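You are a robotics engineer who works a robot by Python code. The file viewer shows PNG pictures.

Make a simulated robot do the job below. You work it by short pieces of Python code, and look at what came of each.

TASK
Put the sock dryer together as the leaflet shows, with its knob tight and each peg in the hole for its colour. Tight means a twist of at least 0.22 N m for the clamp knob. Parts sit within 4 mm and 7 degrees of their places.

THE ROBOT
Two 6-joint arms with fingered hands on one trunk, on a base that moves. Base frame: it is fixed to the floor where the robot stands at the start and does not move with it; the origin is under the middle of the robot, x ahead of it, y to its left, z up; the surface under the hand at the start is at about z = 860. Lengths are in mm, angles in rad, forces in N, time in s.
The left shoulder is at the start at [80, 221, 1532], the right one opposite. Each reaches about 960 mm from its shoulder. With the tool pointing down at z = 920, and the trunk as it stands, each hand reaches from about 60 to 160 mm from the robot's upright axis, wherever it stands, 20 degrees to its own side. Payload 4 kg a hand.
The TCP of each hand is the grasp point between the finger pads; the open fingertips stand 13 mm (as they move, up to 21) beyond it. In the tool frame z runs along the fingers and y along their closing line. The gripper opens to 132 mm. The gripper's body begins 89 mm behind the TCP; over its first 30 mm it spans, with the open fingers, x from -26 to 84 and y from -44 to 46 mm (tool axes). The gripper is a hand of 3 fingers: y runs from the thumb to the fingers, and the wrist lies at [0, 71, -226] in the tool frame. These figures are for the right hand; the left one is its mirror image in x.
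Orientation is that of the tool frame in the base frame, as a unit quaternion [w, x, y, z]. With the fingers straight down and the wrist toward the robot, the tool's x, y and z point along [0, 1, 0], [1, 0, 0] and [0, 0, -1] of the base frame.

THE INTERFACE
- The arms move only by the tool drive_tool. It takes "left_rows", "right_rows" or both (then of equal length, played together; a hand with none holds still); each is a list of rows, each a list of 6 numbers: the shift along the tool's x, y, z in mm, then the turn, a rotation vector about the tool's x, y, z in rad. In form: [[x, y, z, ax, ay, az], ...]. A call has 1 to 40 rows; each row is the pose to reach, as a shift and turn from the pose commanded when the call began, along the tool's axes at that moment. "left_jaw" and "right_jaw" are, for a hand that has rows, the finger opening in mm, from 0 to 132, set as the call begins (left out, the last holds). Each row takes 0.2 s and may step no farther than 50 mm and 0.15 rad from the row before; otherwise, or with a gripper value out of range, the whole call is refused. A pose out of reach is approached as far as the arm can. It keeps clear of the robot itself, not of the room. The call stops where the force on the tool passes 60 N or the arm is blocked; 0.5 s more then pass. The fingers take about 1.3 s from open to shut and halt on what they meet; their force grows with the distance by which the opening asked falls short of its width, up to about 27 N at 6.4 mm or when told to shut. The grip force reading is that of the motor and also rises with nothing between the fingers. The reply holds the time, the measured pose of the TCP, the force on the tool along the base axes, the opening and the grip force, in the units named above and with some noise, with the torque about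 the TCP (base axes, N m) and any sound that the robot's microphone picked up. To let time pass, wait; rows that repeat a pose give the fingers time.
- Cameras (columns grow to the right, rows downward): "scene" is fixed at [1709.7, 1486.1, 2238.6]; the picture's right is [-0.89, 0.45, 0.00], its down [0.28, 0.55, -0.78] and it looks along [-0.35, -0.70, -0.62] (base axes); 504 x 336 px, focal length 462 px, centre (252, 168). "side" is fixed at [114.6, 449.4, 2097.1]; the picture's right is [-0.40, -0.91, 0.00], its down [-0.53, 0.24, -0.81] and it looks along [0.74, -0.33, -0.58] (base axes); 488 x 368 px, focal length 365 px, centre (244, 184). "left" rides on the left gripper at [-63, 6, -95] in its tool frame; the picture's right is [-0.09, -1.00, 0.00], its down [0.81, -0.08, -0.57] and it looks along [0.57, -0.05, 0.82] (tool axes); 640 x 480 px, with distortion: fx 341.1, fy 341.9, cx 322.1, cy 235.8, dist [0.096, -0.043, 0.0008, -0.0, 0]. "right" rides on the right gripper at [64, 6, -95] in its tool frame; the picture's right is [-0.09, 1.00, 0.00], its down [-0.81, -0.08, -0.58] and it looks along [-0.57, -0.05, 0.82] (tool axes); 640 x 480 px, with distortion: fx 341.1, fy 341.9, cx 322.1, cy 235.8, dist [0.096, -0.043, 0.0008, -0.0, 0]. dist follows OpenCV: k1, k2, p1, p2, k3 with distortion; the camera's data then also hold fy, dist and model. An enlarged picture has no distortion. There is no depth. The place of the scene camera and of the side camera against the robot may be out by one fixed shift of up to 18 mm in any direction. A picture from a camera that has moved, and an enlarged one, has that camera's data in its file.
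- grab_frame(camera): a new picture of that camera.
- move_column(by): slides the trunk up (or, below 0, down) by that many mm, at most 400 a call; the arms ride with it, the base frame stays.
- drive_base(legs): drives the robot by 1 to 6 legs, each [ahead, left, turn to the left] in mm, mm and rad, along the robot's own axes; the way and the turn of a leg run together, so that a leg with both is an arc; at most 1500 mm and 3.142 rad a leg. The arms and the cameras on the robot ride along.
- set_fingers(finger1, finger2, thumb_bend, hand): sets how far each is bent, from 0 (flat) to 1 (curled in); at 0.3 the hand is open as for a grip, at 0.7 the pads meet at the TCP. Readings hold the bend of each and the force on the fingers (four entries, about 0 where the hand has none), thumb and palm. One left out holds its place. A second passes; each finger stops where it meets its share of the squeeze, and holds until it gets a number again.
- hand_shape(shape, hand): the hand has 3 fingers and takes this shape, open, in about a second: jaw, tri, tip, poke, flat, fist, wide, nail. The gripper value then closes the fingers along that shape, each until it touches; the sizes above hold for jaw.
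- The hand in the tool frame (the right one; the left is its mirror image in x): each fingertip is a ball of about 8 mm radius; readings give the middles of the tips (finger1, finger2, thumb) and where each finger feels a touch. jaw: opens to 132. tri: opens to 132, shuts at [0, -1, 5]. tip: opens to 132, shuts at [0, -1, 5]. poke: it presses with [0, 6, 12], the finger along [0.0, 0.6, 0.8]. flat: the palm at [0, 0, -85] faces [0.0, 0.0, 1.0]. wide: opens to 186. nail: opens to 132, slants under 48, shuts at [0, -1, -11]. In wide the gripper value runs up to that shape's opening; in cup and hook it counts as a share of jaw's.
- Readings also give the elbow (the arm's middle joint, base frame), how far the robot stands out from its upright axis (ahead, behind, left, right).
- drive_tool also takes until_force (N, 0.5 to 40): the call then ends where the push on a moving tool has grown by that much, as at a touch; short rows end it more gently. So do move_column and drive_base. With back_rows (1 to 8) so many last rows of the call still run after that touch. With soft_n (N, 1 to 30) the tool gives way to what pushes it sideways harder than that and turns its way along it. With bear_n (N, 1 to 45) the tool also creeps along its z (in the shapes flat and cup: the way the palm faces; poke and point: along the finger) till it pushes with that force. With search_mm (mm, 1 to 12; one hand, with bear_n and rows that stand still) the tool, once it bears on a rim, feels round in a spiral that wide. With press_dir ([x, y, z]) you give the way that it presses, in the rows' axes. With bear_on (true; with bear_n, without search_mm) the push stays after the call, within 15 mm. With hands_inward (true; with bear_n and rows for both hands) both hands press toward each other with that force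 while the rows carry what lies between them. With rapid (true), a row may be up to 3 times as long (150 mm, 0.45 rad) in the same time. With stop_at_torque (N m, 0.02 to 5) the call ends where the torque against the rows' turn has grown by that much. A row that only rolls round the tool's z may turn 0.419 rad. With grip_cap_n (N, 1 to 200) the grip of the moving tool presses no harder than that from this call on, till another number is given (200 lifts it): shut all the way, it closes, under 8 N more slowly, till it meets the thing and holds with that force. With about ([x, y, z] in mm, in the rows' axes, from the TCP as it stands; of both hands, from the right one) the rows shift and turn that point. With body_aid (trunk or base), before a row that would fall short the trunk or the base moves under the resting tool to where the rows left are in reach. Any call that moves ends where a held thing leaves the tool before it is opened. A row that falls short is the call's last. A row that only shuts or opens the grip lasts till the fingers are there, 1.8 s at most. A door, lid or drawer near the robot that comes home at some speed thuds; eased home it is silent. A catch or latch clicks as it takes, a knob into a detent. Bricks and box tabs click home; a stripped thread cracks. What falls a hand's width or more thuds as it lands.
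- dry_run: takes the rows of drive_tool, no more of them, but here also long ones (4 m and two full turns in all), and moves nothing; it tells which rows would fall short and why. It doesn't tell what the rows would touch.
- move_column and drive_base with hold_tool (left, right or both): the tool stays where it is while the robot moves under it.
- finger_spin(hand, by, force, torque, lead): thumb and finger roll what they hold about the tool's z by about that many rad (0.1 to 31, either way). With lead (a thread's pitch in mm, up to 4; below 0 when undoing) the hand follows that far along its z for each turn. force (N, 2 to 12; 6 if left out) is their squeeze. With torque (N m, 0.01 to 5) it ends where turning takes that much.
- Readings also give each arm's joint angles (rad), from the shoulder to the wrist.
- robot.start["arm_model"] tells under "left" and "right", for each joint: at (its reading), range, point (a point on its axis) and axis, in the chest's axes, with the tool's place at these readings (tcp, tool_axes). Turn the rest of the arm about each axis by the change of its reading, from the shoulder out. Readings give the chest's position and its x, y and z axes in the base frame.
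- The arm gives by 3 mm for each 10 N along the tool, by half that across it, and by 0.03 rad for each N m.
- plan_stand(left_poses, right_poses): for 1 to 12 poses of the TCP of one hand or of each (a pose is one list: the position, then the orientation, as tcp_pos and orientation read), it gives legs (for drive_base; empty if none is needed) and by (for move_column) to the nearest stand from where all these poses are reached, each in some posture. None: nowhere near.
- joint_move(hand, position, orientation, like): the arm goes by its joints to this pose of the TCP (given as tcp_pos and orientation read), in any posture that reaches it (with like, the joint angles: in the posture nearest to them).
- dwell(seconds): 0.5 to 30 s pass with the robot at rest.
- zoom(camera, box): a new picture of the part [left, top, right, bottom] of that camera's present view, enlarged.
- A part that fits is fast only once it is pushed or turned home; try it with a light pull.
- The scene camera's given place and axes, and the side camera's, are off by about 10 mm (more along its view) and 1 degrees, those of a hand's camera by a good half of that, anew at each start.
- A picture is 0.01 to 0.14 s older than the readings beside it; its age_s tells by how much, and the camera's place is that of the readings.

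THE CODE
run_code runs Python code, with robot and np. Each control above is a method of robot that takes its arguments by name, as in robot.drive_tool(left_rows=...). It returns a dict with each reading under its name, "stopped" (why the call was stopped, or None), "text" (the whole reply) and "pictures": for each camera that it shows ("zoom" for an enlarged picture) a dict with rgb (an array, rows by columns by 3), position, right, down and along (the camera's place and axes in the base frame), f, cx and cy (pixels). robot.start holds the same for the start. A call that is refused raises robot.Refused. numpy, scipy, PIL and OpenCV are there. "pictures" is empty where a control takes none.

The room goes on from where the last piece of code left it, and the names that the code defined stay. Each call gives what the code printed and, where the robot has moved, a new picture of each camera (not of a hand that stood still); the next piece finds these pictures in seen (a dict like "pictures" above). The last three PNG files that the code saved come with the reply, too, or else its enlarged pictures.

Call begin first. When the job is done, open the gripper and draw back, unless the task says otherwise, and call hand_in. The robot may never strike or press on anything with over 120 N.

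Request:
begin()

```text
The code runs in /workdir/runs/start0.
clock: 0.0
left_tcp_pos: [688.8, 443.5, 1001.2]
left_orientation: [0.104, 0.685, 0.685, 0.224]
left_wrist_force: [0.5, -0.4, 0.6]
left_ft_torque: [-0.01, -0.01, -0.02]
left_opening: 131.7
left_gripper_force: 0.0
left_shape: jaw
left_bend: [0.3, 0.3, 0.3]
left_finger forces: [0.1, 0.0, 0.0, 0.1, 0.1, 0.0]
left_fingertips: [[-12.1, 73.9, 5.0], [12.6, 74.2, 5.1], [0.4, -75.4, 4.5]]
left_joint angles: [0.311, 0.628, 0.0, 1.004, -0.22, -1.799, -0.284]
left_elbow: [318.4, 299.3, 1252.9]
right_tcp_pos: [655.6, -188.4, 985.7]
right_orientation: [0.0, 0.707, 0.707, -0.001]
right_wrist_force: [0.2, 0.9, 0.7]
right_ft_torque: [0.0, 0.0, 0.04]
right_opening: 131.9
right_gripper_force: 0.0
right_shape: jaw
right_bend: [0.3, 0.3, 0.3]
right_finger forces: [0.0, 0.0, 0.0, 0.0, 0.0, 0.0]
right_fingertips: [[12.2, 74.1, 4.6], [-12.5, 74.0, 5.4], [0.0, -75.0, 3.2]]
right_joint angles: [-0.049, 0.913, 0.0, 0.415, 0.035, -2.023, 0.052]
right_elbow: [398.5, -205.5, 1334.3]
trunk travel left (down, up): [-784.0, 56.0]
robot x, y, heading: [2.6, -0.5, -0.004]
stands out: [783.0, 290.0, 466.0, 295.0]
chest position: [6.7, 0.7, 1532.3]
chest axes: [[1.0, 0.0, -0.0038], [0.0, 1.0, -0.0006], [0.0038, 0.0006, 1.0]]
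at 0 s; pictures: scene, right, left, side
```

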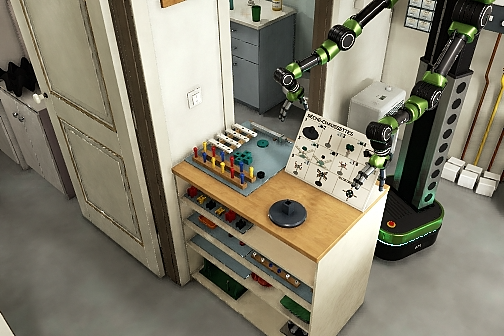

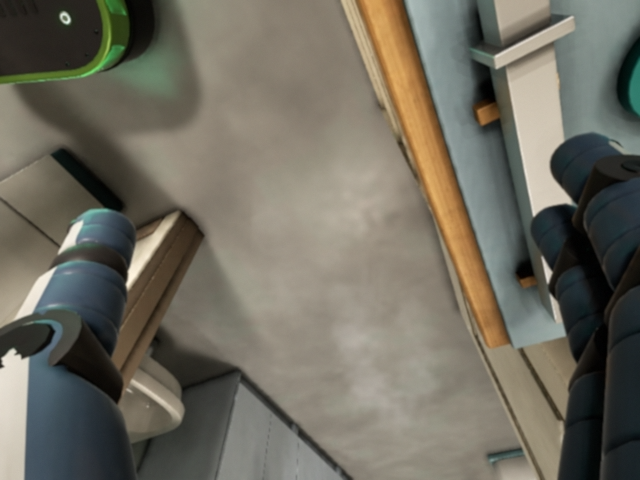

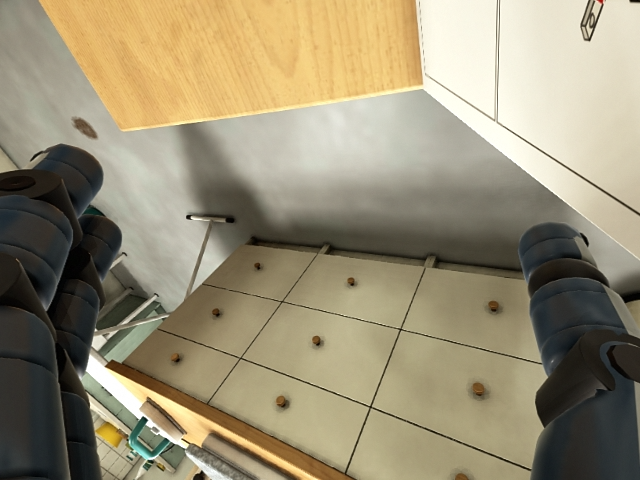

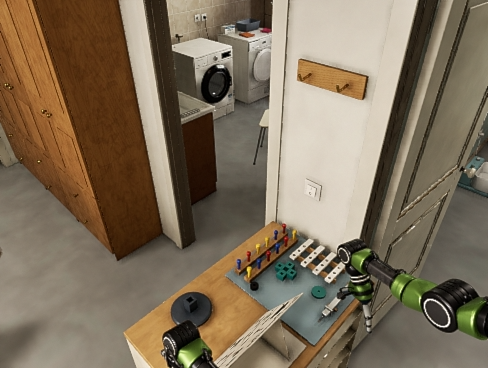

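```python
from PIL import Image
def sv(p,name):
    Image.fromarray(p['rgb']).save(name)
r=robot.zoom(camera='scene',box=[280,105,390,215]); sv(r['pictures']['zoom'],'a.png'); print({k:v for k,v in r['pictures']['zoom'].items() if k!='rgb'}, r['pictures']['zoom']['rgb'].shape)
r=robot.zoom(camera='scene',box=[180,110,310,200]); sv(r['pictures']['zoom'],'b.png')
r=robot.zoom(camera='side',box=[220,215,370,350]); sv(r['pictures']['zoom'],'c.png')
print(robot.start.keys())
print(robot.start['arm_model'])
```

```text
{'position': array([1709.7, 1486.1, 2238.6]), 'right': array([-0.8933,  0.4495,  0.    ]), 'down': array([ 0.2789,  0.5542, -0.7843]), 'along': array([-0.3526, -0.7006, -0.6204]), 'f': 1409.9, 'cx': -1.5, 'cy': 192.4, 'age_s': 0.046} (336, 504, 3)
dict_keys(['stopped', 'text', 'clock', 'left_tcp_pos', 'left_orientation', 'left_wrist_force', 'left_ft_torque', 'left_opening', 'left_gripper_force', 'left_shape', 'left_bend', 'left_finger forces', 'left_fingertips', 'left_joint angles', 'left_elbow', 'right_tcp_pos', 'right_orientation', 'right_wrist_force', 'right_ft_torque', 'right_opening', 'right_gripper_force', 'right_shape', 'right_bend', 'right_finger forces', 'right_fingertips', 'right_joint angles', 'right_elbow', 'trunk travel left (down, up)', 'robot x, y, heading', 'stands out', 'chest position', 'chest axes', 'pictures', 'arm_model'])
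{'left': {'at': [0.31119, 0.62797, 0.0, 1.00374, -0.22044, -1.79978, -0.28431], 'range': [[-1.8675, 1.8675], [-1.15192, 2.16421], [0.0, 0.0], [0.03491, 2.56563], [-2.86234, 2.86234], [-2.00713, 2.00713], [-3.00197, 3.00197]], 'point': [[73.8, 219.8, 104.2], [74.2, 219.9, 0.6], [137.5, 240.2, -90.2], [314.3, 296.9, -279.6], [420.6, 331.1, -310.4], [641.5, 402.2, -295.4], [626.0, 412.8, -362.8]], 'axis': [[-0.0038, -0.0006, 1.0], [0.3061, -0.952, 0.0006], [0.0, 0.0, 0.0], [0.3061, -0.952, 0.0006], [-0.95, -0.3055, -0.0647], [0.3122, -0.9247, -0.2176], [0.2221, -0.1517, 0.9632]], 'slides': [False, False, False, False, False, False, False], 'tcp': [681.5, 442.1, -524.9], 'tool_axes': [[-0.0406, 0.9855, 0.1646], [0.889, -0.0395, 0.4562], [0.4561, 0.1649, -0.8745]]}, 'right': {'at': [-0.04904, 0.91281, 0.0, 0.41486, 0.03473, -2.02284, 0.05288], 'range': [[-1.8675, 1.8675], [-1.15192, 2.16421], [0.0, 0.0], [0.03491, 2.56563], [-2.86234, 2.86234], [-2.00713, 2.00713], [-3.00197, 3.00197]], 'point': [[73.8, -221.8, 103.9], [74.2, -221.8, 0.3], [163.4, -217.4, -68.2], [394.5, -206.0, -197.8], [491.7, -201.2, -260.6], [717.4, -190.1, -315.7], [672.7, -190.1, -369.6]], 'axis': [[0.0038, 0.0006, -1.0], [0.049, -0.9988, -0.0004], [0.0, 0.0, 0.0], [0.049, -0.9988, -0.0004], [0.9703, 0.0477, -0.237], [0.0407, -0.9986, -0.0342], [-0.6383, 0.0004, -0.7698]], 'slides': [False, False, False, False, False, False, False], 'tcp': [648.0, -190.0, -541.7], 'tool_axes': [[-0.0001, 1.0, 0.0005], [1.0, 0.0001, 0.0059], [0.0059, 0.0005, -1.0]]}}
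at 0 s; pictures: a.png, b.png, c.png
```

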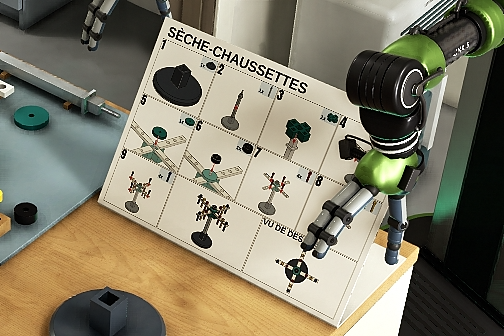

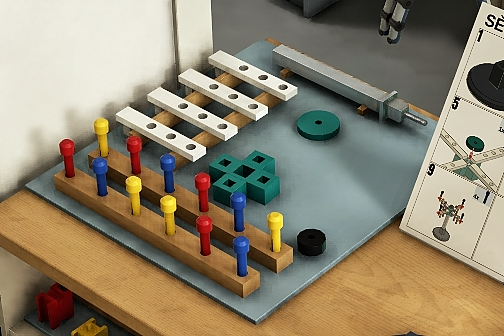

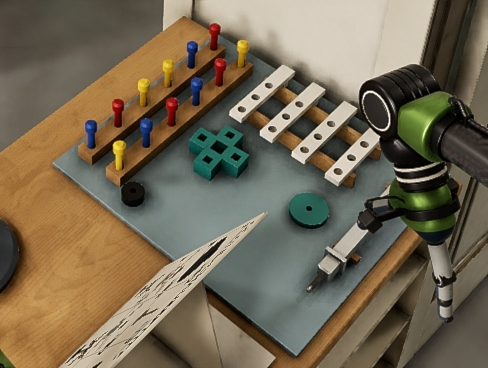

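```python
r=robot.zoom(camera='scene',box=[290,110,350,150]); sv(r['pictures']['zoom'],'a.png')
r=robot.zoom(camera='scene',box=[285,140,345,185]); sv(r['pictures']['zoom'],'b.png')
r=robot.zoom(camera='scene',box=[320,160,380,210]); sv(r['pictures']['zoom'],'c.png')
```

```text
at 0 s; pictures: a.png, b.png, c.png
```

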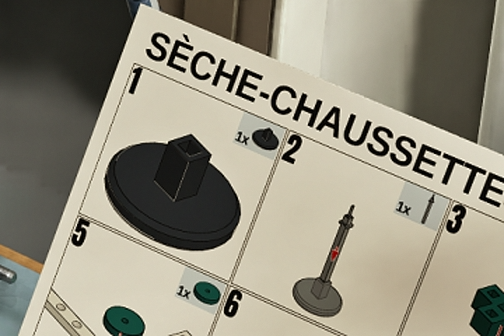

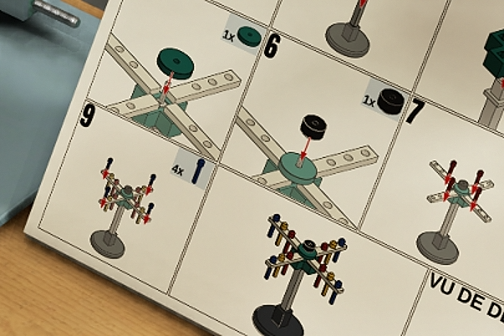

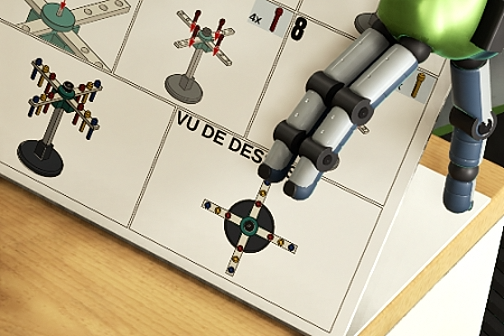

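```python
import cv2
from scipy.spatial.transform import Rotation as Rot
np.set_printoptions(precision=1,suppress=True,linewidth=150)
def q2R(q): return Rot.from_quat([q[1],q[2],q[3],q[0]]).as_matrix()
def R2q(R):
    q=Rot.from_matrix(R).as_quat(); return [q[3],q[0],q[1],q[2]]
def ray(p,u,v):
    if 'dist' in p and p['dist'] is not None and np.any(p['dist']):
        K=np.array([[p['f'],0,p['cx']],[0,p.get('fy',p['f']),p['cy']],[0,0,1.]])
        x,y=cv2.undistortPoints(np.array([[[u,v]]],float),K,np.array(p['dist'],float))[0,0]
    else:
        x=(u-p['cx'])/p['f']; y=(v-p['cy'])/p.get('fy',p['f'])
    d=np.array(p['along'])+x*np.array(p['right'])+y*np.array(p['down'])
    return np.array(p['position'],float),d/np.linalg.norm(d)
def onz(p,u,v,z):
    o,d=ray(p,u,v); return o+d*(z-o[2])/d[2]
def proj(p,X):
    X=np.atleast_2d(np.array(X,float))-np.array(p['position'])
    c=np.stack([X@np.array(p['right']),X@np.array(p['down']),X@np.array(p['along'])],1)
    K=np.array([[p['f'],0,p['cx']],[0,p.get('fy',p['f']),p['cy']],[0,0,1.]])
    dist=np.array(p['dist'],float) if p.get('dist') is not None else np.zeros(5)
    return cv2.projectPoints(c,np.zeros(3),np.zeros(3),K,dist)[0][:,0]
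def tri(obs):
    A=np.zeros((3,3));b=np.zeros(3);rs=[]
    for p,u,v in obs:
        o,d=ray(p,u,v);M=np.eye(3)-np.outer(d,d);A+=M;b+=M@o;rs.append((o,M))
    X=np.linalg.solve(A,b)
    return X,[round(float(np.linalg.norm(M@(X-o))),1) for o,M in rs]
S=robot.start['pictures']
for k in S: print(k,{a:b for a,b in S[k].items() if a!='rgb'})
sc=S['scene'];sd=S['side']
for n,(u,v) in dict(t1=(172,168),t2=(317,260),t3=(390,186),base=(287,213),l1=(285,171),l2=(362,211),m1=(185,160),m2=(246,196),m3=(251,121)).items(): print(n,onz(sc,u,v,860))
for n,(u,v) in dict(t1=(124,332),t2=(277,221),base=(191,310),m1=(225,276),m2=(315,345)).items(): print(n,onz(sd,u,v,860))
print(tri([(sc,306.5,110.5),(sd,304,293)]))
print(tri([(sc,287,202),(sd,190,302)]))
```

```text
scene {'position': array([1709.7, 1486.1, 2238.6]), 'right': array([-0.9,  0.4,  0. ]), 'down': array([ 0.3,  0.6, -0.8]), 'along': array([-0.4, -0.7, -0.6]), 'f': 461.6, 'cx': 252.0, 'cy': 168.0, 'age_s': 0.046}
right {'position': array([ 661.6, -126.4, 1080.9]), 'right': array([ 1. , -0.1, -0. ]), 'down': array([-0.1, -0.8,  0.6]), 'along': array([-0.1, -0.6, -0.8]), 'f': 341.1, 'cx': 322.1, 'cy': 235.8, 'fy': 341.9, 'dist': array([ 0.1, -0. ,  0. , -0. ,  0. ]), 'model': 'radial', 'age_s': 0.04}
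left {'position': array([ 653.5,  364.3, 1075.2]), 'right': array([-0.9, -0.1, -0.5]), 'down': array([-0.4,  0.7,  0.6]), 'along': array([ 0.3,  0.7, -0.6]), 'f': 341.1, 'cx': 322.1, 'cy': 235.8, 'fy': 341.9, 'dist': array([ 0.1, -0. ,  0. , -0. ,  0. ]), 'model': 'radial', 'age_s': 0.042}
side {'position': array([ 114.6,  449.4, 2097.1]), 'right': array([-0.4, -0.9,  0. ]), 'down': array([-0.5,  0.2, -0.8]), 'along': array([ 0.7, -0.3, -0.6]), 'f': 364.6, 'cx': 244.0, 'cy': 184.0, 'age_s': 0.026}
t1 [1270.2 -243.8  860. ]
t2 [959.3 551.  860. ]
t3 [420.5 332.8 860. ]
base [931.9 274.4 860. ]
l1 [795.8  20.7 860. ]
l2 [637.2 408.9 860. ]
m1 [1192.2 -275.6  860. ]
m2 [1040.9   97.5  860. ]
m3 [ 742.9 -447.1  860. ]
t1 [1006.8  542.6  860. ]
t2 [1324.9 -268.9  860. ]
base [997.2 287.  860. ]
m1 [1101.   103.1  860. ]
m2 [676.5 -78.3 860. ]
(array([ 692.6,   -3.9, 1161.3]), [8.7, 8.7])
(array([956.4, 298.2, 958.8]), [6.0, 6.0])
at 0 s; pictures: none, as the robot has not moved
```

```python
np.set_printoptions(precision=3,suppress=True,linewidth=150)
def ortho(p,z,x0,x1,y0,y1,res,grid=None):
    # picture: up=+x, left=+y
    xs=np.arange(x1,x0,-res); ys=np.arange(y1,y0,-res)
    X,Y=np.meshgrid(xs,ys,indexing='ij')
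    P=np.stack([X.ravel(),Y.ravel(),np.full(X.size,z)],1)
    Q=P-np.array(p['position']); c=np.stack([Q@np.array(p['right']),Q@np.array(p['down']),Q@np.array(p['along'])],1)
    x=c[:,0]/c[:,2];y=c[:,1]/c[:,2]
    bad=(c[:,2]<=0)
    if p.get('dist') is not None:
        k1,k2,p1,p2,k3=p['dist']; r2=x*x+y*y; bad|=r2>1.6; g=1+k1*r2+k2*r2*r2+k3*r2**3
        x,y=x*g+2*p1*x*y+p2*(r2+2*x*x), y*g+p1*(r2+2*y*y)+2*p2*x*y
    u=(x*p['f']+p['cx']);v=(y*p.get('fy',p['f'])+p['cy']); u[bad]=-10
    im=cv2.remap(p['rgb'],u.reshape(X.shape).astype('f4'),v.reshape(X.shape).astype('f4'),cv2.INTER_CUBIC)
    im=np.ascontiguousarray(im)
    if grid:
        for gx in np.arange(np.ceil(x0/grid)*grid,x1,grid):
            r_=int(round((x1-gx)/res)); ov=im.copy(); cv2.line(ov,(0,r_),(im.shape[1],r_),(255,0,255),1); im=cv2.addWeighted(ov,.35,im,.65,0); cv2.putText(im,str(int(gx)),(2,r_-2),0,.4,(255,0,255),1)
        for gy in np.arange(np.ceil(y0/grid)*grid,y1,grid):
            c_=int(round((y1-gy)/res)); ov=im.copy(); cv2.line(ov,(c_,0),(c_,im.shape[0]),(255,0,255),1); im=cv2.addWeighted(ov,.35,im,.65,0); cv2.putText(im,str(int(gy)),(c_+2,12),0,.4,(255,0,255),1)
    return im
a=ortho(sc,0,-1200,3000,-1800,2000,6,500); b=ortho(sd,0,-1200,3000,-1800,2000,6,500)
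Image.fromarray(np.hstack([a,b])).save('a.png')
Image.fromarray(cv2.resize(sc['rgb'],None,fx=2.5,fy=2.5,interpolation=cv2.INTER_CUBIC)).save('b.png')
Image.fromarray(cv2.resize(sd['rgb'],None,fx=2.5,fy=2.5,interpolation=cv2.INTER_CUBIC)).save('c.png')
```

```text
at 0 s; pictures: a.png, b.png, c.png
```

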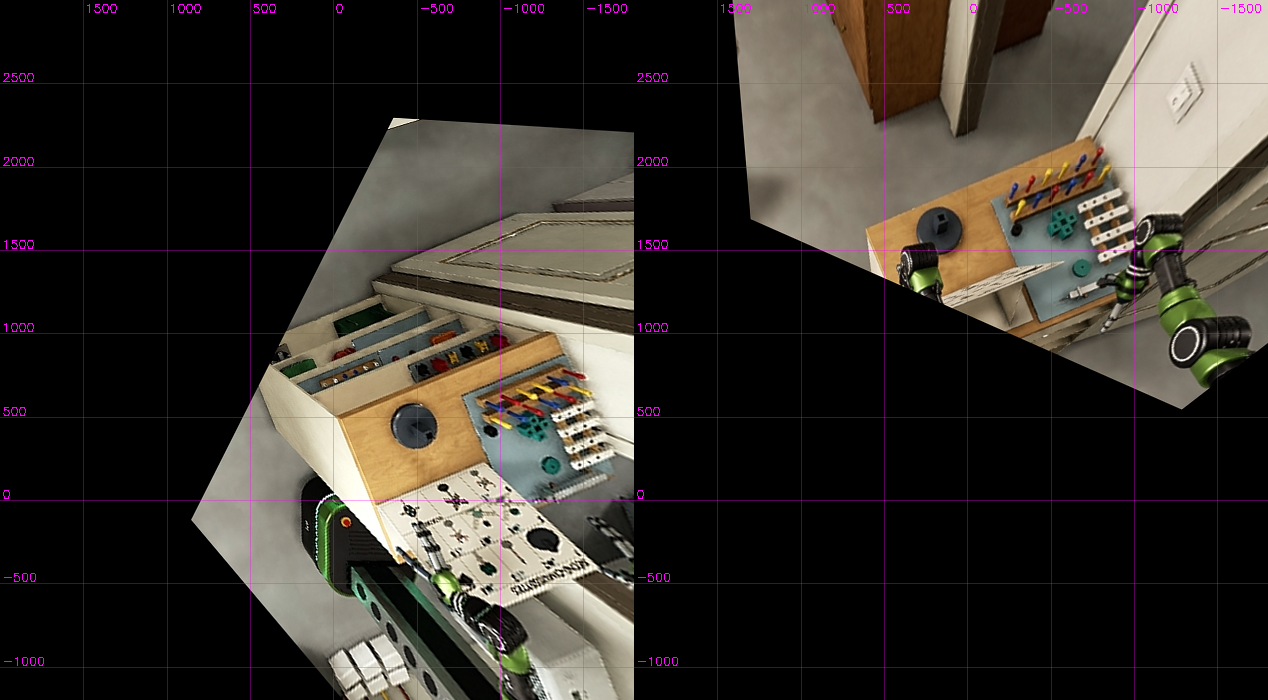

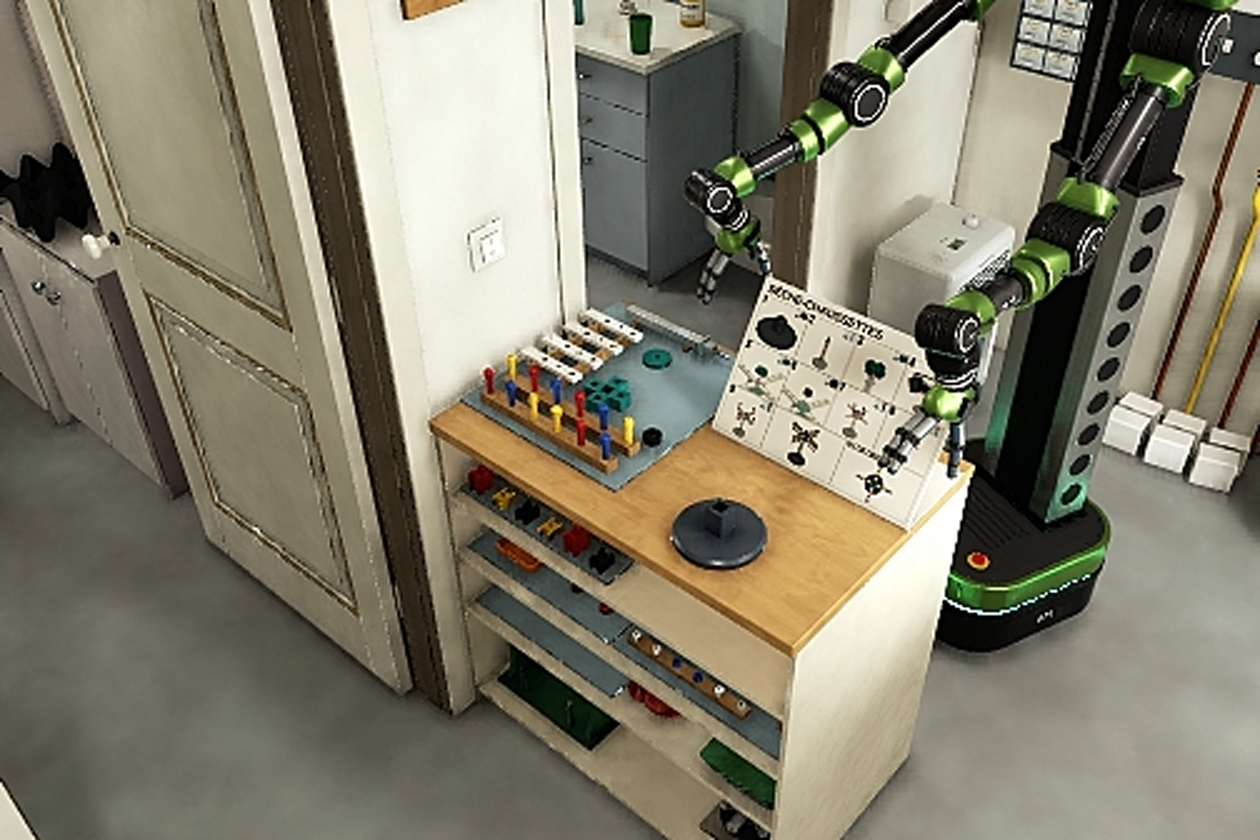

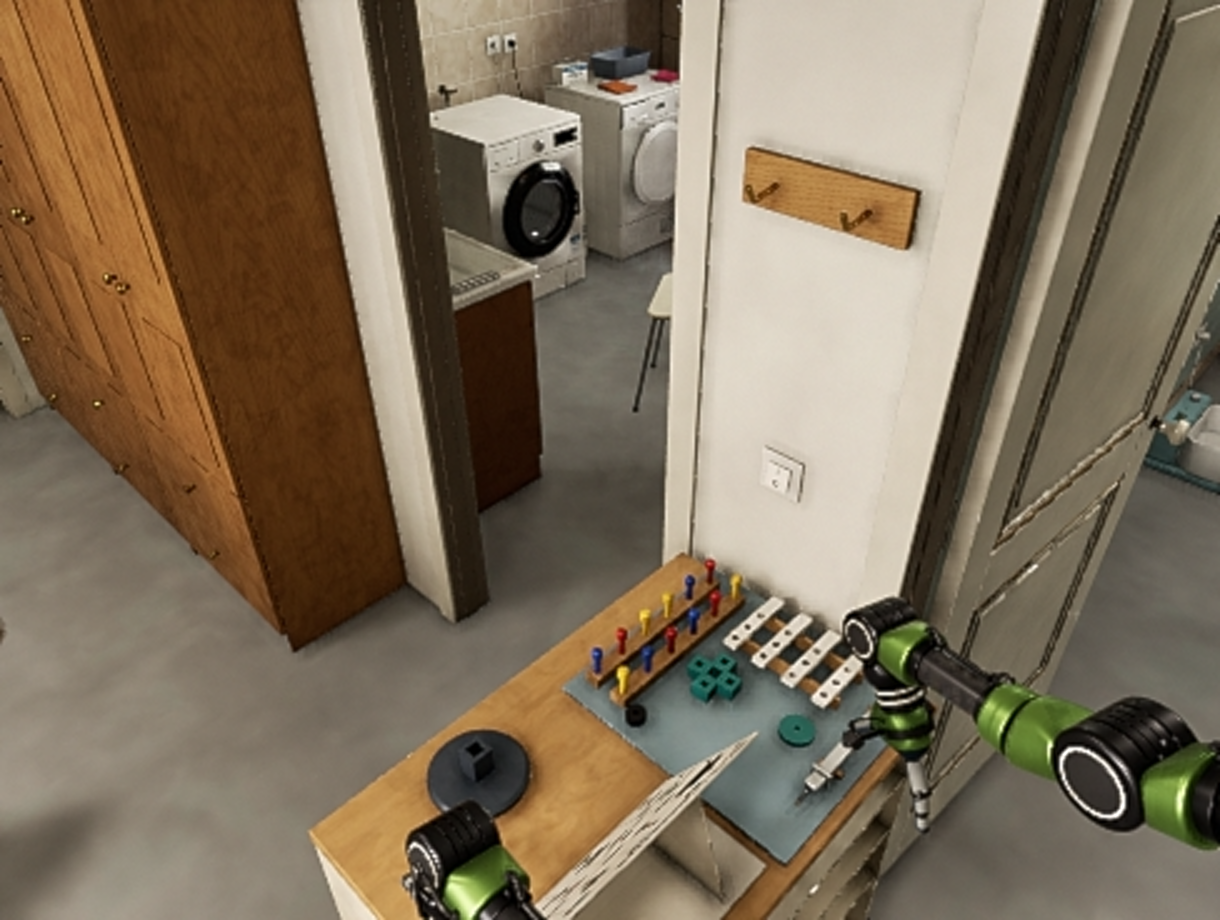

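```python
AM=robot.start['arm_model']
from scipy.optimize import least_squares
IDX=[0,1,3,4,5,6]
def fk_c(h,q,pts=False):
    m=AM[h]; R=np.eye(3); t=np.zeros(3); P=[]
    for i in IDX:
        a=np.array(m['axis'][i]);a=a/np.linalg.norm(a);p=np.array(m['point'][i])
        P.append(R@p+t)
        Ri=Rot.from_rotvec(a*(q[i]-m['at'][i])).as_matrix()
        t=t+R@(p-Ri@p); R=R@Ri
    T=np.array(m['tool_axes']).T
    u,_,vt=np.linalg.svd(T);T=u@vt
    if pts: return R@np.array(m['tcp'])+t,R@T,P
    return R@np.array(m['tcp'])+t,R@T
st=robot.start
for h in ('left','right'):
    p,R,P=fk_c(h,st[h+'_joint angles'],True)
    C=np.array(st['chest axes']).T
    print(h,C@p+st['chest position'],st[h+'_tcp_pos']); print(C@R); print(q2R(st[h+'_orientation']))
    print(np.array(P))
    print('wrist in tool',R.T@(P[4]-p), 'roll axis',R.T@np.array(AM[h]['axis'][6]), R.T@(P[5]-p))
for n,a,b in [('FL',(793,652),(310,833)),('FR',(432,425),(683,553)),('mat FL',(615,490),(564,688)),('knob',(652,434),(636,712)),('disc',(656,358),(797,729)),('socket',(721,507),(477,748)),('hub',(609,389),(714,673))]:
    print(n,tri([(sc,a[0]/2.5-.3,a[1]/2.5-.3),(sd,b[0]/2.5-.3,b[1]/2.5-.3)]))
```

```text
left [ 686.527  442.374 1004.698] [688.8, 443.5, 1001.2]
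[[-0.04   0.89   0.454]
 [ 0.986 -0.039  0.164]
 [ 0.164  0.454 -0.876]]
[[-0.039  0.892  0.45 ]
 [ 0.986 -0.039  0.164]
 [ 0.164  0.45  -0.878]]
[[  73.8    219.8    104.2  ]
 [  74.2    219.9      0.6  ]
 [ 314.323  296.857 -279.592]
 [ 420.638  331.04  -310.36 ]
 [ 641.547  402.096 -295.293]
 [ 626.127  412.697 -362.711]]
wrist in tool [   0.081   70.715 -225.525] roll axis [-0.     0.644 -0.765] [   0.063   25.769 -171.904]
right [ 652.755 -189.499  988.408] [655.6, -188.4, 985.7]
[[-0.001  1.     0.002]
 [ 1.     0.001  0.001]
 [ 0.001  0.002 -1.   ]]
[[-0.     1.    -0.001]
 [ 1.    -0.    -0.001]
 [-0.001 -0.001 -1.   ]]
[[  73.8   -221.8    103.9  ]
 [  74.2   -221.8      0.3  ]
 [ 394.538 -206.011 -197.739]
 [ 491.759 -201.214 -260.507]
 [ 717.478 -190.122 -315.532]
 [ 672.786 -190.103 -369.439]]
wrist in tool [   0.006   70.732 -225.587] roll axis [-0.    -0.643  0.766] [  -0.017   25.715 -171.951]
FL (array([977.739, 553.705, 882.276]), [14.0, 14.0])
FR (array([1284.697, -214.379,  892.818]), [16.7, 16.7])
mat FL (array([1063.009,  121.773,  901.321]), [11.7, 11.7])
knob (array([949.687,  43.46 , 929.326]), [11.8, 11.8])
disc (array([ 825.344, -176.164,  919.854]), [11.5, 11.5])
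socket (array([958.61 , 299.491, 964.613]), [13.3, 13.3])
hub (array([ 963.779, -104.28 ,  937.492]), [11.6, 11.6])
at 0 s; pictures: none, as the robot has not moved
```

```python
L=dict(robot.start)
def upd(r):
    global L
    for k,v in r.items():
        if k!='pictures': L[k]=v
    return r
def pose(h): return np.array(L[h+'_tcp_pos'],float),q2R(L[h+'_orientation'])
def mkrows(p0,R0,p1,R1,step=40,astep=0.12,n=None):
    rv=Rot.from_matrix(R0.T@R1).as_rotvec(); d=R0.T@(np.array(p1)-p0)
    if n is None: n=max(1,int(np.ceil(max(np.linalg.norm(d)/step,np.linalg.norm(rv)/astep))))
    return [list(map(float,np.r_[d*s,rv*s])) for s in np.arange(1,n+1)/n]
def rep(h,r=None):
    r=r or L
    print(h,'t',r['clock'],'pos',r[h+'_tcp_pos'],'q',r[h+'_orientation'],'F',r[h+'_wrist_force'],'T',r[h+'_ft_torque'],'open',r[h+'_opening'],'grip',r[h+'_gripper_force'],'J',r[h+'_joint angles'],'STOP' if r.get('stopped') else '',r.get('stopped') or '')
def goto(h,p1=None,R1=None,jaw=None,step=40,astep=0.12,quiet=False,**kw):
    p0,R0=pose(h)
    p1=p0 if p1 is None else np.array(p1,float); R1=R0 if R1 is None else R1
    rows=mkrows(p0,R0,p1,R1,step,astep)
    assert len(rows)<=40,len(rows)
    a={h+'_rows':rows}; a.update(kw)
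    if jaw is not None: a[h+'_jaw']=jaw
    r=upd(robot.drive_tool(**a))
    if not quiet: rep(h)
    return r
def dry(h,p1,R1):
    p0,R0=pose(h); return robot.dry_run(**{h+'_rows':mkrows(p0,R0,p1,R1)})['text']
def Rz(a): return Rot.from_euler('z',a,degrees=True).as_matrix()
def Rx(a): return Rot.from_euler('x',a,degrees=True).as_matrix()
def Ry(a): return Rot.from_euler('y',a,degrees=True).as_matrix()
RD=np.array([[0,1,0],[1,0,0],[0,0,-1.]])
def ik(h,p,R,chest,head,q0=None,tries=1):
    C=Rz(np.degrees(head)); pc=C.T@(np.array(p)-chest); Rc=C.T@R
    rg=np.array(AM[h]['range'])[IDX]
    def full(x): q=np.zeros(7); q[IDX]=x; return q
    def f(x):
        a,b=fk_c(h,full(x)); return np.r_[(a-pc)/200,Rot.from_matrix(Rc.T@b).as_rotvec()]
    out=[]
    rs=np.random.RandomState(0)
    for t in range(tries):
        x0=np.array(q0 if q0 is not None else AM[h]['at'])[IDX] if t==0 else rs.uniform(rg[:,0],rg[:,1])
        x0=np.clip(x0,rg[:,0]+1e-3,rg[:,1]-1e-3)
        s=least_squares(f,x0,bounds=(rg[:,0],rg[:,1]),max_nfev=60)
        if s.cost<1e-6 and not any(np.abs(o[IDX]-s.x).max()<.02 for o in out): out.append(full(s.x))
    return out
p,R=pose('left'); print(dry('left',p+[-30,80,260],R))
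p,R=pose('right'); print(dry('right',p+[0,0,150],R)); 
R1=Rz(22)@RD@Rx(25)
print(R1); print(dry('right',[720,-180,1130],R1))
```

```text
left hand would fall short: row 3, 4, 5, 6, 7 (row 3: joint 5 at its end (1 is at the shoulder); short by 27.0 mm and 0.0 rad; no clear posture reaches the last pose from here; it does with the tool turned by [0.349, -0.384, 0.105] rad about the base axes; with body_aid the robot looks for a place from which the rows are in reach)
left fingertips at the last pose, as now bent (base frame): [[726.0, 509.0, 1289.0], [725.0, 532.0, 1293.0], [592.0, 526.0, 1225.0]]
right hand would fall short: row 1, 2, 3, 4 (row 1: joint 5 at its end (1 is at the shoulder); short by 35.0 mm and 0.0 rad; no clear posture reaches the last pose from here; with body_aid the robot looks for a place from which the rows are in reach)
right fingertips at the last pose, as now bent (base frame): [[726.0, -178.0, 1132.0], [726.0, -202.0, 1132.0], [577.0, -190.0, 1133.0]]
[[-0.375  0.84  -0.392]
 [ 0.927  0.34  -0.158]
 [ 0.    -0.423 -0.906]]
right hand would fall short: row 1, 2, 3, 4, 5 (row 1: the arm is stretched; short by 25.0 mm and 0.087 rad; no clear posture reaches the last pose from here; with body_aid the robot looks for a place from which the rows are in reach)
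right fingertips at the last pose, as now bent (base frame): [[772.0, -146.0, 1096.0], [781.0, -168.0, 1096.0], [652.0, -207.0, 1160.0]]
at 0 s; pictures: scene, side
```

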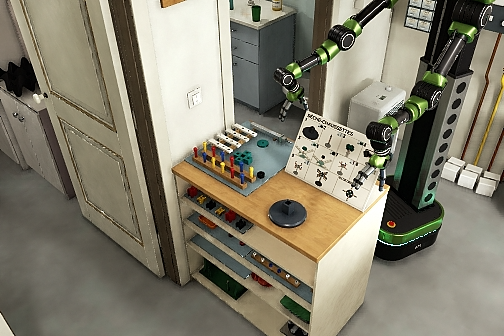

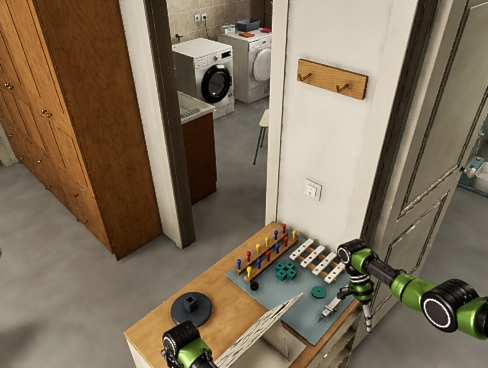

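```python
def RDy(psi): return Rz(psi)@RD   # tool down, tool y at azimuth psi
def chest(): return np.array(L['chest position']),L['robot x, y, heading'][2]
def ikn(h,p,R,tries=1): return ik(h,p,R,*chest(),q0=L[h+'_joint angles'],tries=tries)
def pathchk(h,p1,R1,p0=None,R0=None,q=None,ch=None,n=8,verbose=True):
    if p0 is None: p0,R0=pose(h)
    q=np.array(L[h+'_joint angles']) if q is None else q
    ch=ch or chest()
    rv=Rot.from_matrix(R0.T@R1).as_rotvec()
    for s in np.arange(1,n+1)/n:
        o=ik(h,p0+(np.array(p1)-p0)*s,R0@Rot.from_rotvec(rv*s).as_matrix(),*ch,q0=q)
        if not o:
            if verbose: print('fail at',s)
            return None
        q=o[0]
        if verbose: print(round(s,2),q[IDX])
    return q
pathchk('right',[640,-230,1000],RDy(60))
print(ikn('right',[700,-220,1100],RDy(112)))
pathchk('left',[600,520,1100],RDy(-70))
print(dry('right',[640,-230,1000],RDy(60)))
print(dry('left',[600,540,1100],RDy(-70)))
```

```text
0.12 [-0.062  0.953  0.322 -0.053 -1.977 -0.076]
fail at 0.25
[array([-0.116,  0.655,  0.   ,  1.216, -0.67 , -1.636, -1.971])]
0.12 [ 0.334  0.638  1.009 -0.294 -1.832 -0.475]
0.25 [ 0.35   0.642  1.041 -0.369 -1.863 -0.671]
0.38 [ 0.364  0.646  1.072 -0.443 -1.879 -0.868]
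0.5 [ 0.375  0.648  1.102 -0.515 -1.88  -1.064]
0.62 [ 0.386  0.649  1.135 -0.58  -1.868 -1.258]
0.75 [ 0.395  0.647  1.17  -0.636 -1.846 -1.449]
0.88 [ 0.403  0.642  1.209 -0.682 -1.815 -1.637]
1.0 [ 0.41   0.634  1.252 -0.716 -1.778 -1.822]
right hand would fall short: row 2, 3, 4, 5, 6, 7, 8, 9 (row 2: joint 5 at its end (1 is at the shoulder); short by 6.0 mm and 0.122 rad; another posture of the arm reaches the last pose; with body_aid the robot looks for a place from which the rows are in reach)
right fingertips at the last pose, as now bent (base frame): [[663.0, -161.0, 997.0], [684.0, -173.0, 997.0], [599.0, -296.0, 997.0]]
every row is in reach
left fingertips at the last pose, as now bent (base frame): [[613.0, 466.0, 1096.0], [635.0, 474.0, 1096.0], [573.0, 610.0, 1097.0]]
at 0 s; pictures: scene, side
```

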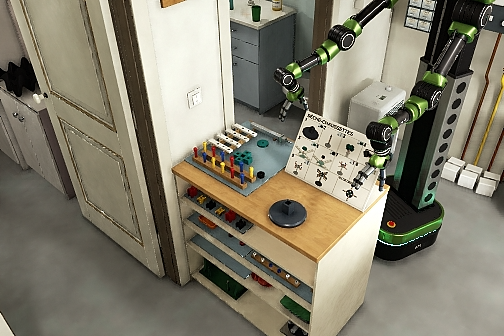

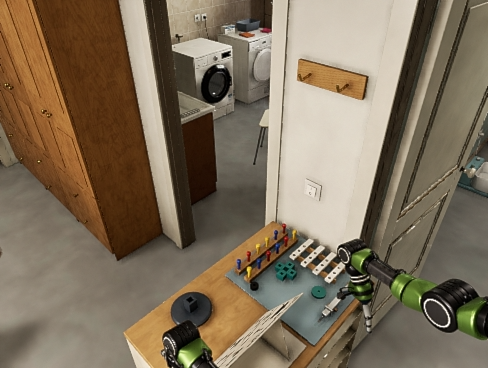

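```python
goto('left',[630,600,1120],RDy(-70))
p,R=pose('right')
W=p+R@np.array([0,71,-226.])
Rm=Ry(-15)@R; pm=W-Rm@np.array([0,71,-226.])+[-30,0,20]
q=pathchk('right',pm,Rm,n=3)
q2=pathchk('right',[700,-220,1110],RDy(112),pm,Rm,q)
if q2 is not None:
    goto('right',pm,Rm); goto('right',[700,-220,1110],RDy(112))
```

```text
left t 3.6 pos [629.1, 596.7, 1122.0] q [0.0, 0.985, 0.174, -0.002] F [-0.1, 0.6, 0.3] T [-0.02, -0.05, -0.03] open 131.7 grip 0.1 J [0.496, 0.843, 0.0, 0.955, -0.693, -1.651, -1.827]  
fail at 0.3333333333333333
fail at 0.125
at 4 s; pictures: scene, left, side
```

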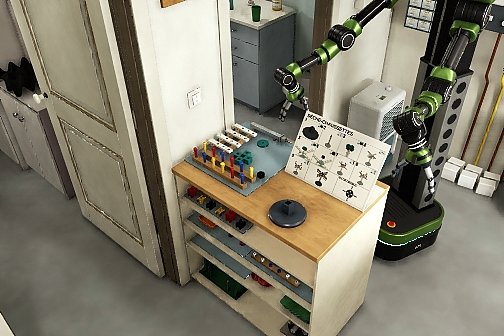

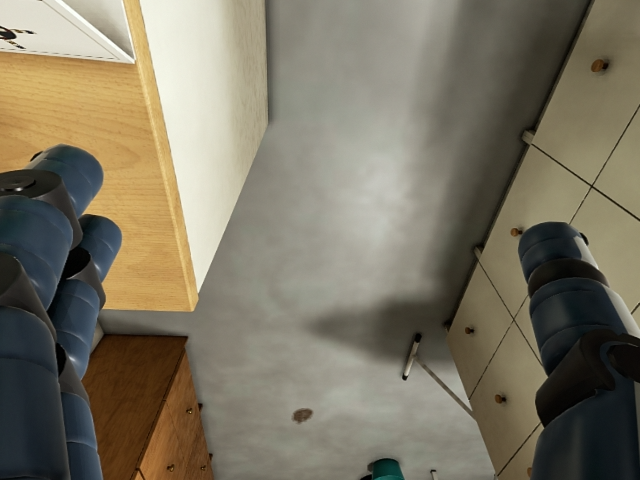

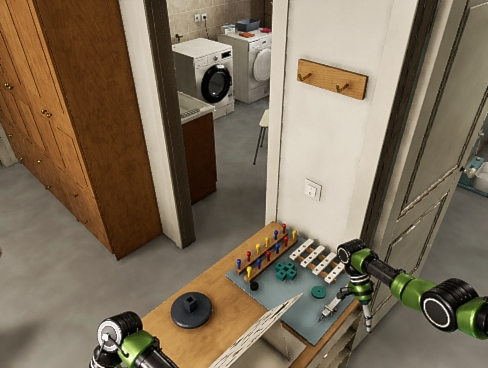

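```python
def zoom(cam,box,name=None):
    z=robot.zoom(camera=cam,box=[float(b) for b in box])['pictures']['zoom']
    if name: sv(z,name)
    return z
ims=[zoom('scene',b)['rgb'] for b in ([327,122,367,152],[352,133,392,163],[342,152,382,182],[330,175,370,205])]
print([i.shape for i in ims])
Image.fromarray(np.vstack([np.hstack(ims[:2]),np.hstack(ims[2:])])).save('a.png')
ims=[zoom('scene',b)['rgb'] for b in ([310,116,350,146],[322,146,362,176],[303,165,343,195],[288,138,328,168])]
Image.fromarray(np.vstack([np.hstack(ims[:2]),np.hstack(ims[2:])])).save('b.png')
p,R=pose('right')
W=p+R@np.array([0,71,-226.])
Rm=Ry(-25)@R; pm=W-Rm@np.array([0,71,-226.])+[-25,0,15]
print(pm)
q=pathchk('right',pm,Rm,n=3)
q2=pathchk('right',[700,-220,1110],RDy(112),pm,Rm,q)
print(dry('right',pm,Rm))
```

```text
[(336, 504, 3), (336, 504, 3), (336, 504, 3), (336, 504, 3)]
[ 732.738 -188.6    990.879]
0.33 [-0.056  0.861  0.532  0.027 -1.951  0.056]
0.67 [-0.056  0.795  0.672  0.019 -1.881  0.056]
1.0 [-0.057  0.749  0.758  0.012 -1.775  0.055]
0.12 [-0.06   0.755  0.793 -0.107 -1.844 -0.19 ]
0.25 [-0.066  0.757  0.833 -0.232 -1.884 -0.446]
0.38 [-0.074  0.754  0.881 -0.354 -1.897 -0.707]
0.5 [-0.083  0.745  0.937 -0.466 -1.884 -0.971]
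0.62 [-0.092  0.731  1.002 -0.559 -1.847 -1.231]
0.75 [-0.102  0.711  1.075 -0.626 -1.793 -1.487]
0.88 [-0.11   0.688  1.154 -0.664 -1.727 -1.739]
1.0 [-0.116  0.662  1.236 -0.671 -1.657 -1.988]
every row is in reach
right fingertips at the last pose, as now bent (base frame): [[798.0, -178.0, 1020.0], [798.0, -202.0, 1020.0], [663.0, -189.0, 958.0]]
at 4 s; pictures: scene, side, a.png, b.png
```

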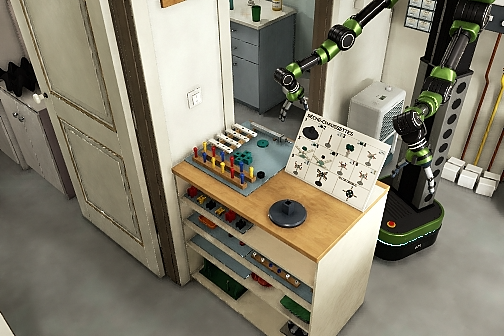

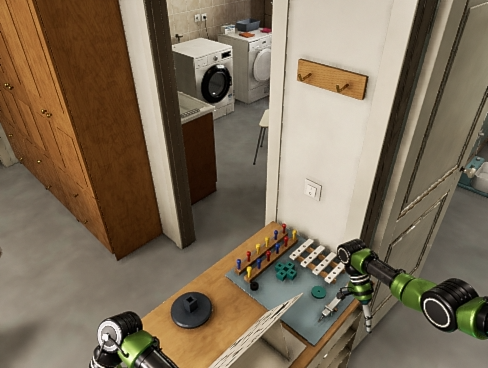

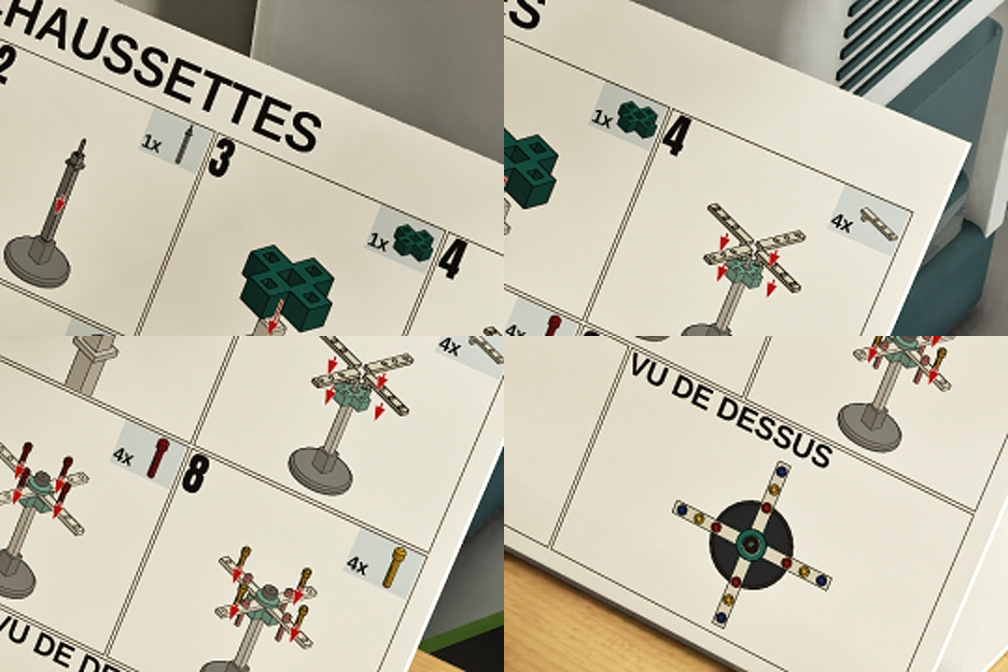

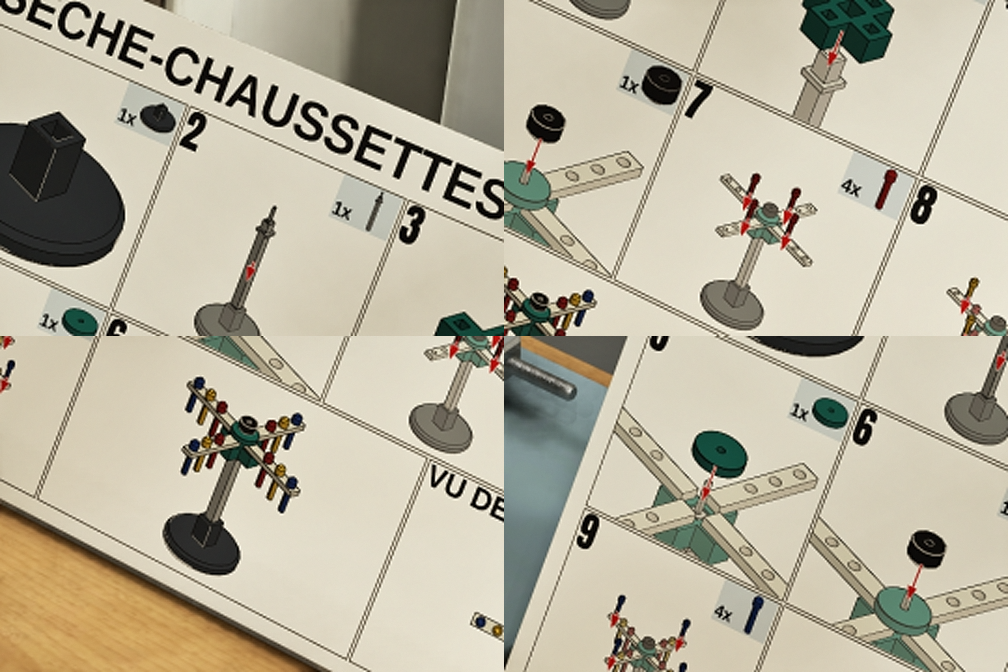

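```python
goto('right',pm+[-5,0,10],Rm); r=goto('right',[700,-220,1110],RDy(112))
```

```text
right t 5.5 pos [722.7, -189.0, 1000.6] q [0.153, 0.69, 0.69, 0.153] F [0.6, 1.3, -0.5] T [0.01, -0.02, -0.04] open 131.9 grip 0.1 J [-0.051, 0.681, 0.0, 0.922, 0.014, -1.861, 0.052]  
right t 9.4 pos [701.6, -218.9, 1112.3] q [0.0, -0.19, 0.982, -0.002] F [1.0, -0.4, -0.5] T [0.01, -0.02, -0.04] open 131.9 grip 0.0 J [-0.112, 0.66, 0.0, 1.26, -0.675, -1.669, -1.997]
at 9 s; pictures: scene, right, side
```

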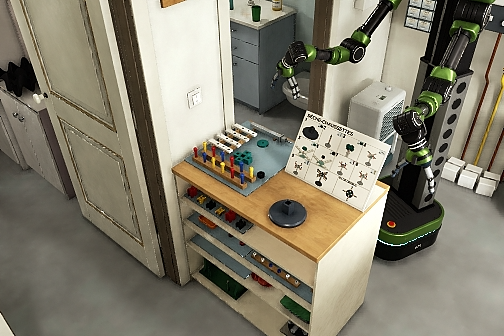

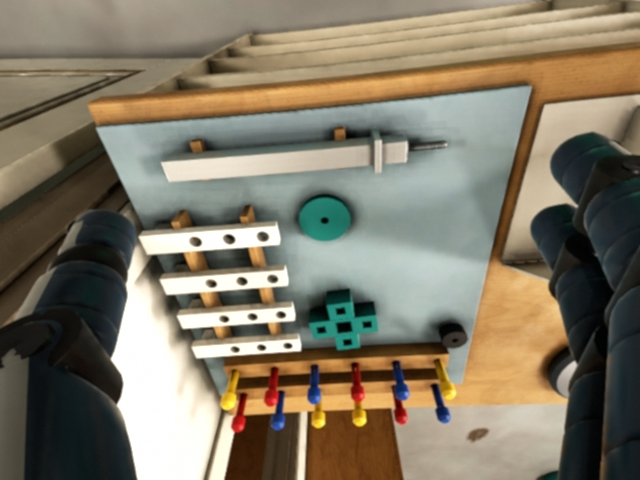

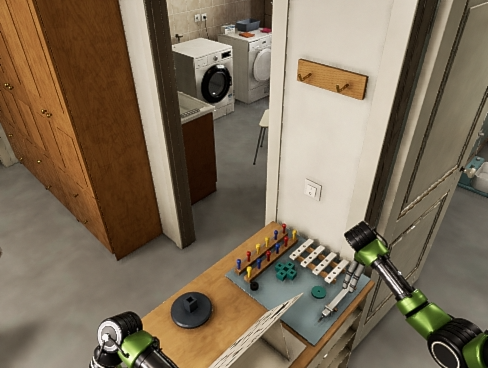

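```python
def camR(p): return np.array([p['right'],p['down'],p['along']]).T
for i in range(3):
    g=robot.grab_frame(camera='right'); pc=g['pictures']['right']
    print([k for k in g.keys()][:8], pc['position'],pc['along'],pc['right'])
    p,R=pose('right'); print(R.T@(pc['position']-p)); 
print(R.T@camR(pc))
z1=zoom('right',[130,110,310,260],'a.png')
z2=zoom('right',[290,110,470,260],'b.png')
z3=zoom('right',[270,270,480,440],'c.png')
print({k:v for k,v in z1.items() if k!='rgb'},z1['rgb'].shape)
```

```text
['stopped', 'text', 'taken', 'pictures'] [ 641.  -237.5 1209. ] [ 0.551  0.159 -0.82 ] [-0.283  0.959 -0.005]
[ 63.238   4.967 -96.672]
['stopped', 'text', 'taken', 'pictures'] [ 641.  -237.5 1209. ] [ 0.551  0.159 -0.82 ] [-0.283  0.959 -0.005]
[ 63.238   4.967 -96.672]
['stopped', 'text', 'taken', 'pictures'] [ 641.  -237.5 1209. ] [ 0.551  0.159 -0.82 ] [-0.283  0.959 -0.005]
[ 63.238   4.967 -96.672]
[[-0.095 -0.816 -0.571]
 [ 0.995 -0.077 -0.055]
 [ 0.001 -0.573  0.819]]
{'position': array([ 641. , -237.5, 1209. ]), 'right': array([-0.283,  0.959, -0.005]), 'down': array([0.785, 0.235, 0.573]), 'along': array([ 0.551,  0.159, -0.82 ]), 'f': 1104.9, 'cx': 642.5, 'cy': 401.8, 'age_s': 0.044} (480, 640, 3)
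at 9 s; pictures: a.png, b.png, c.png
```

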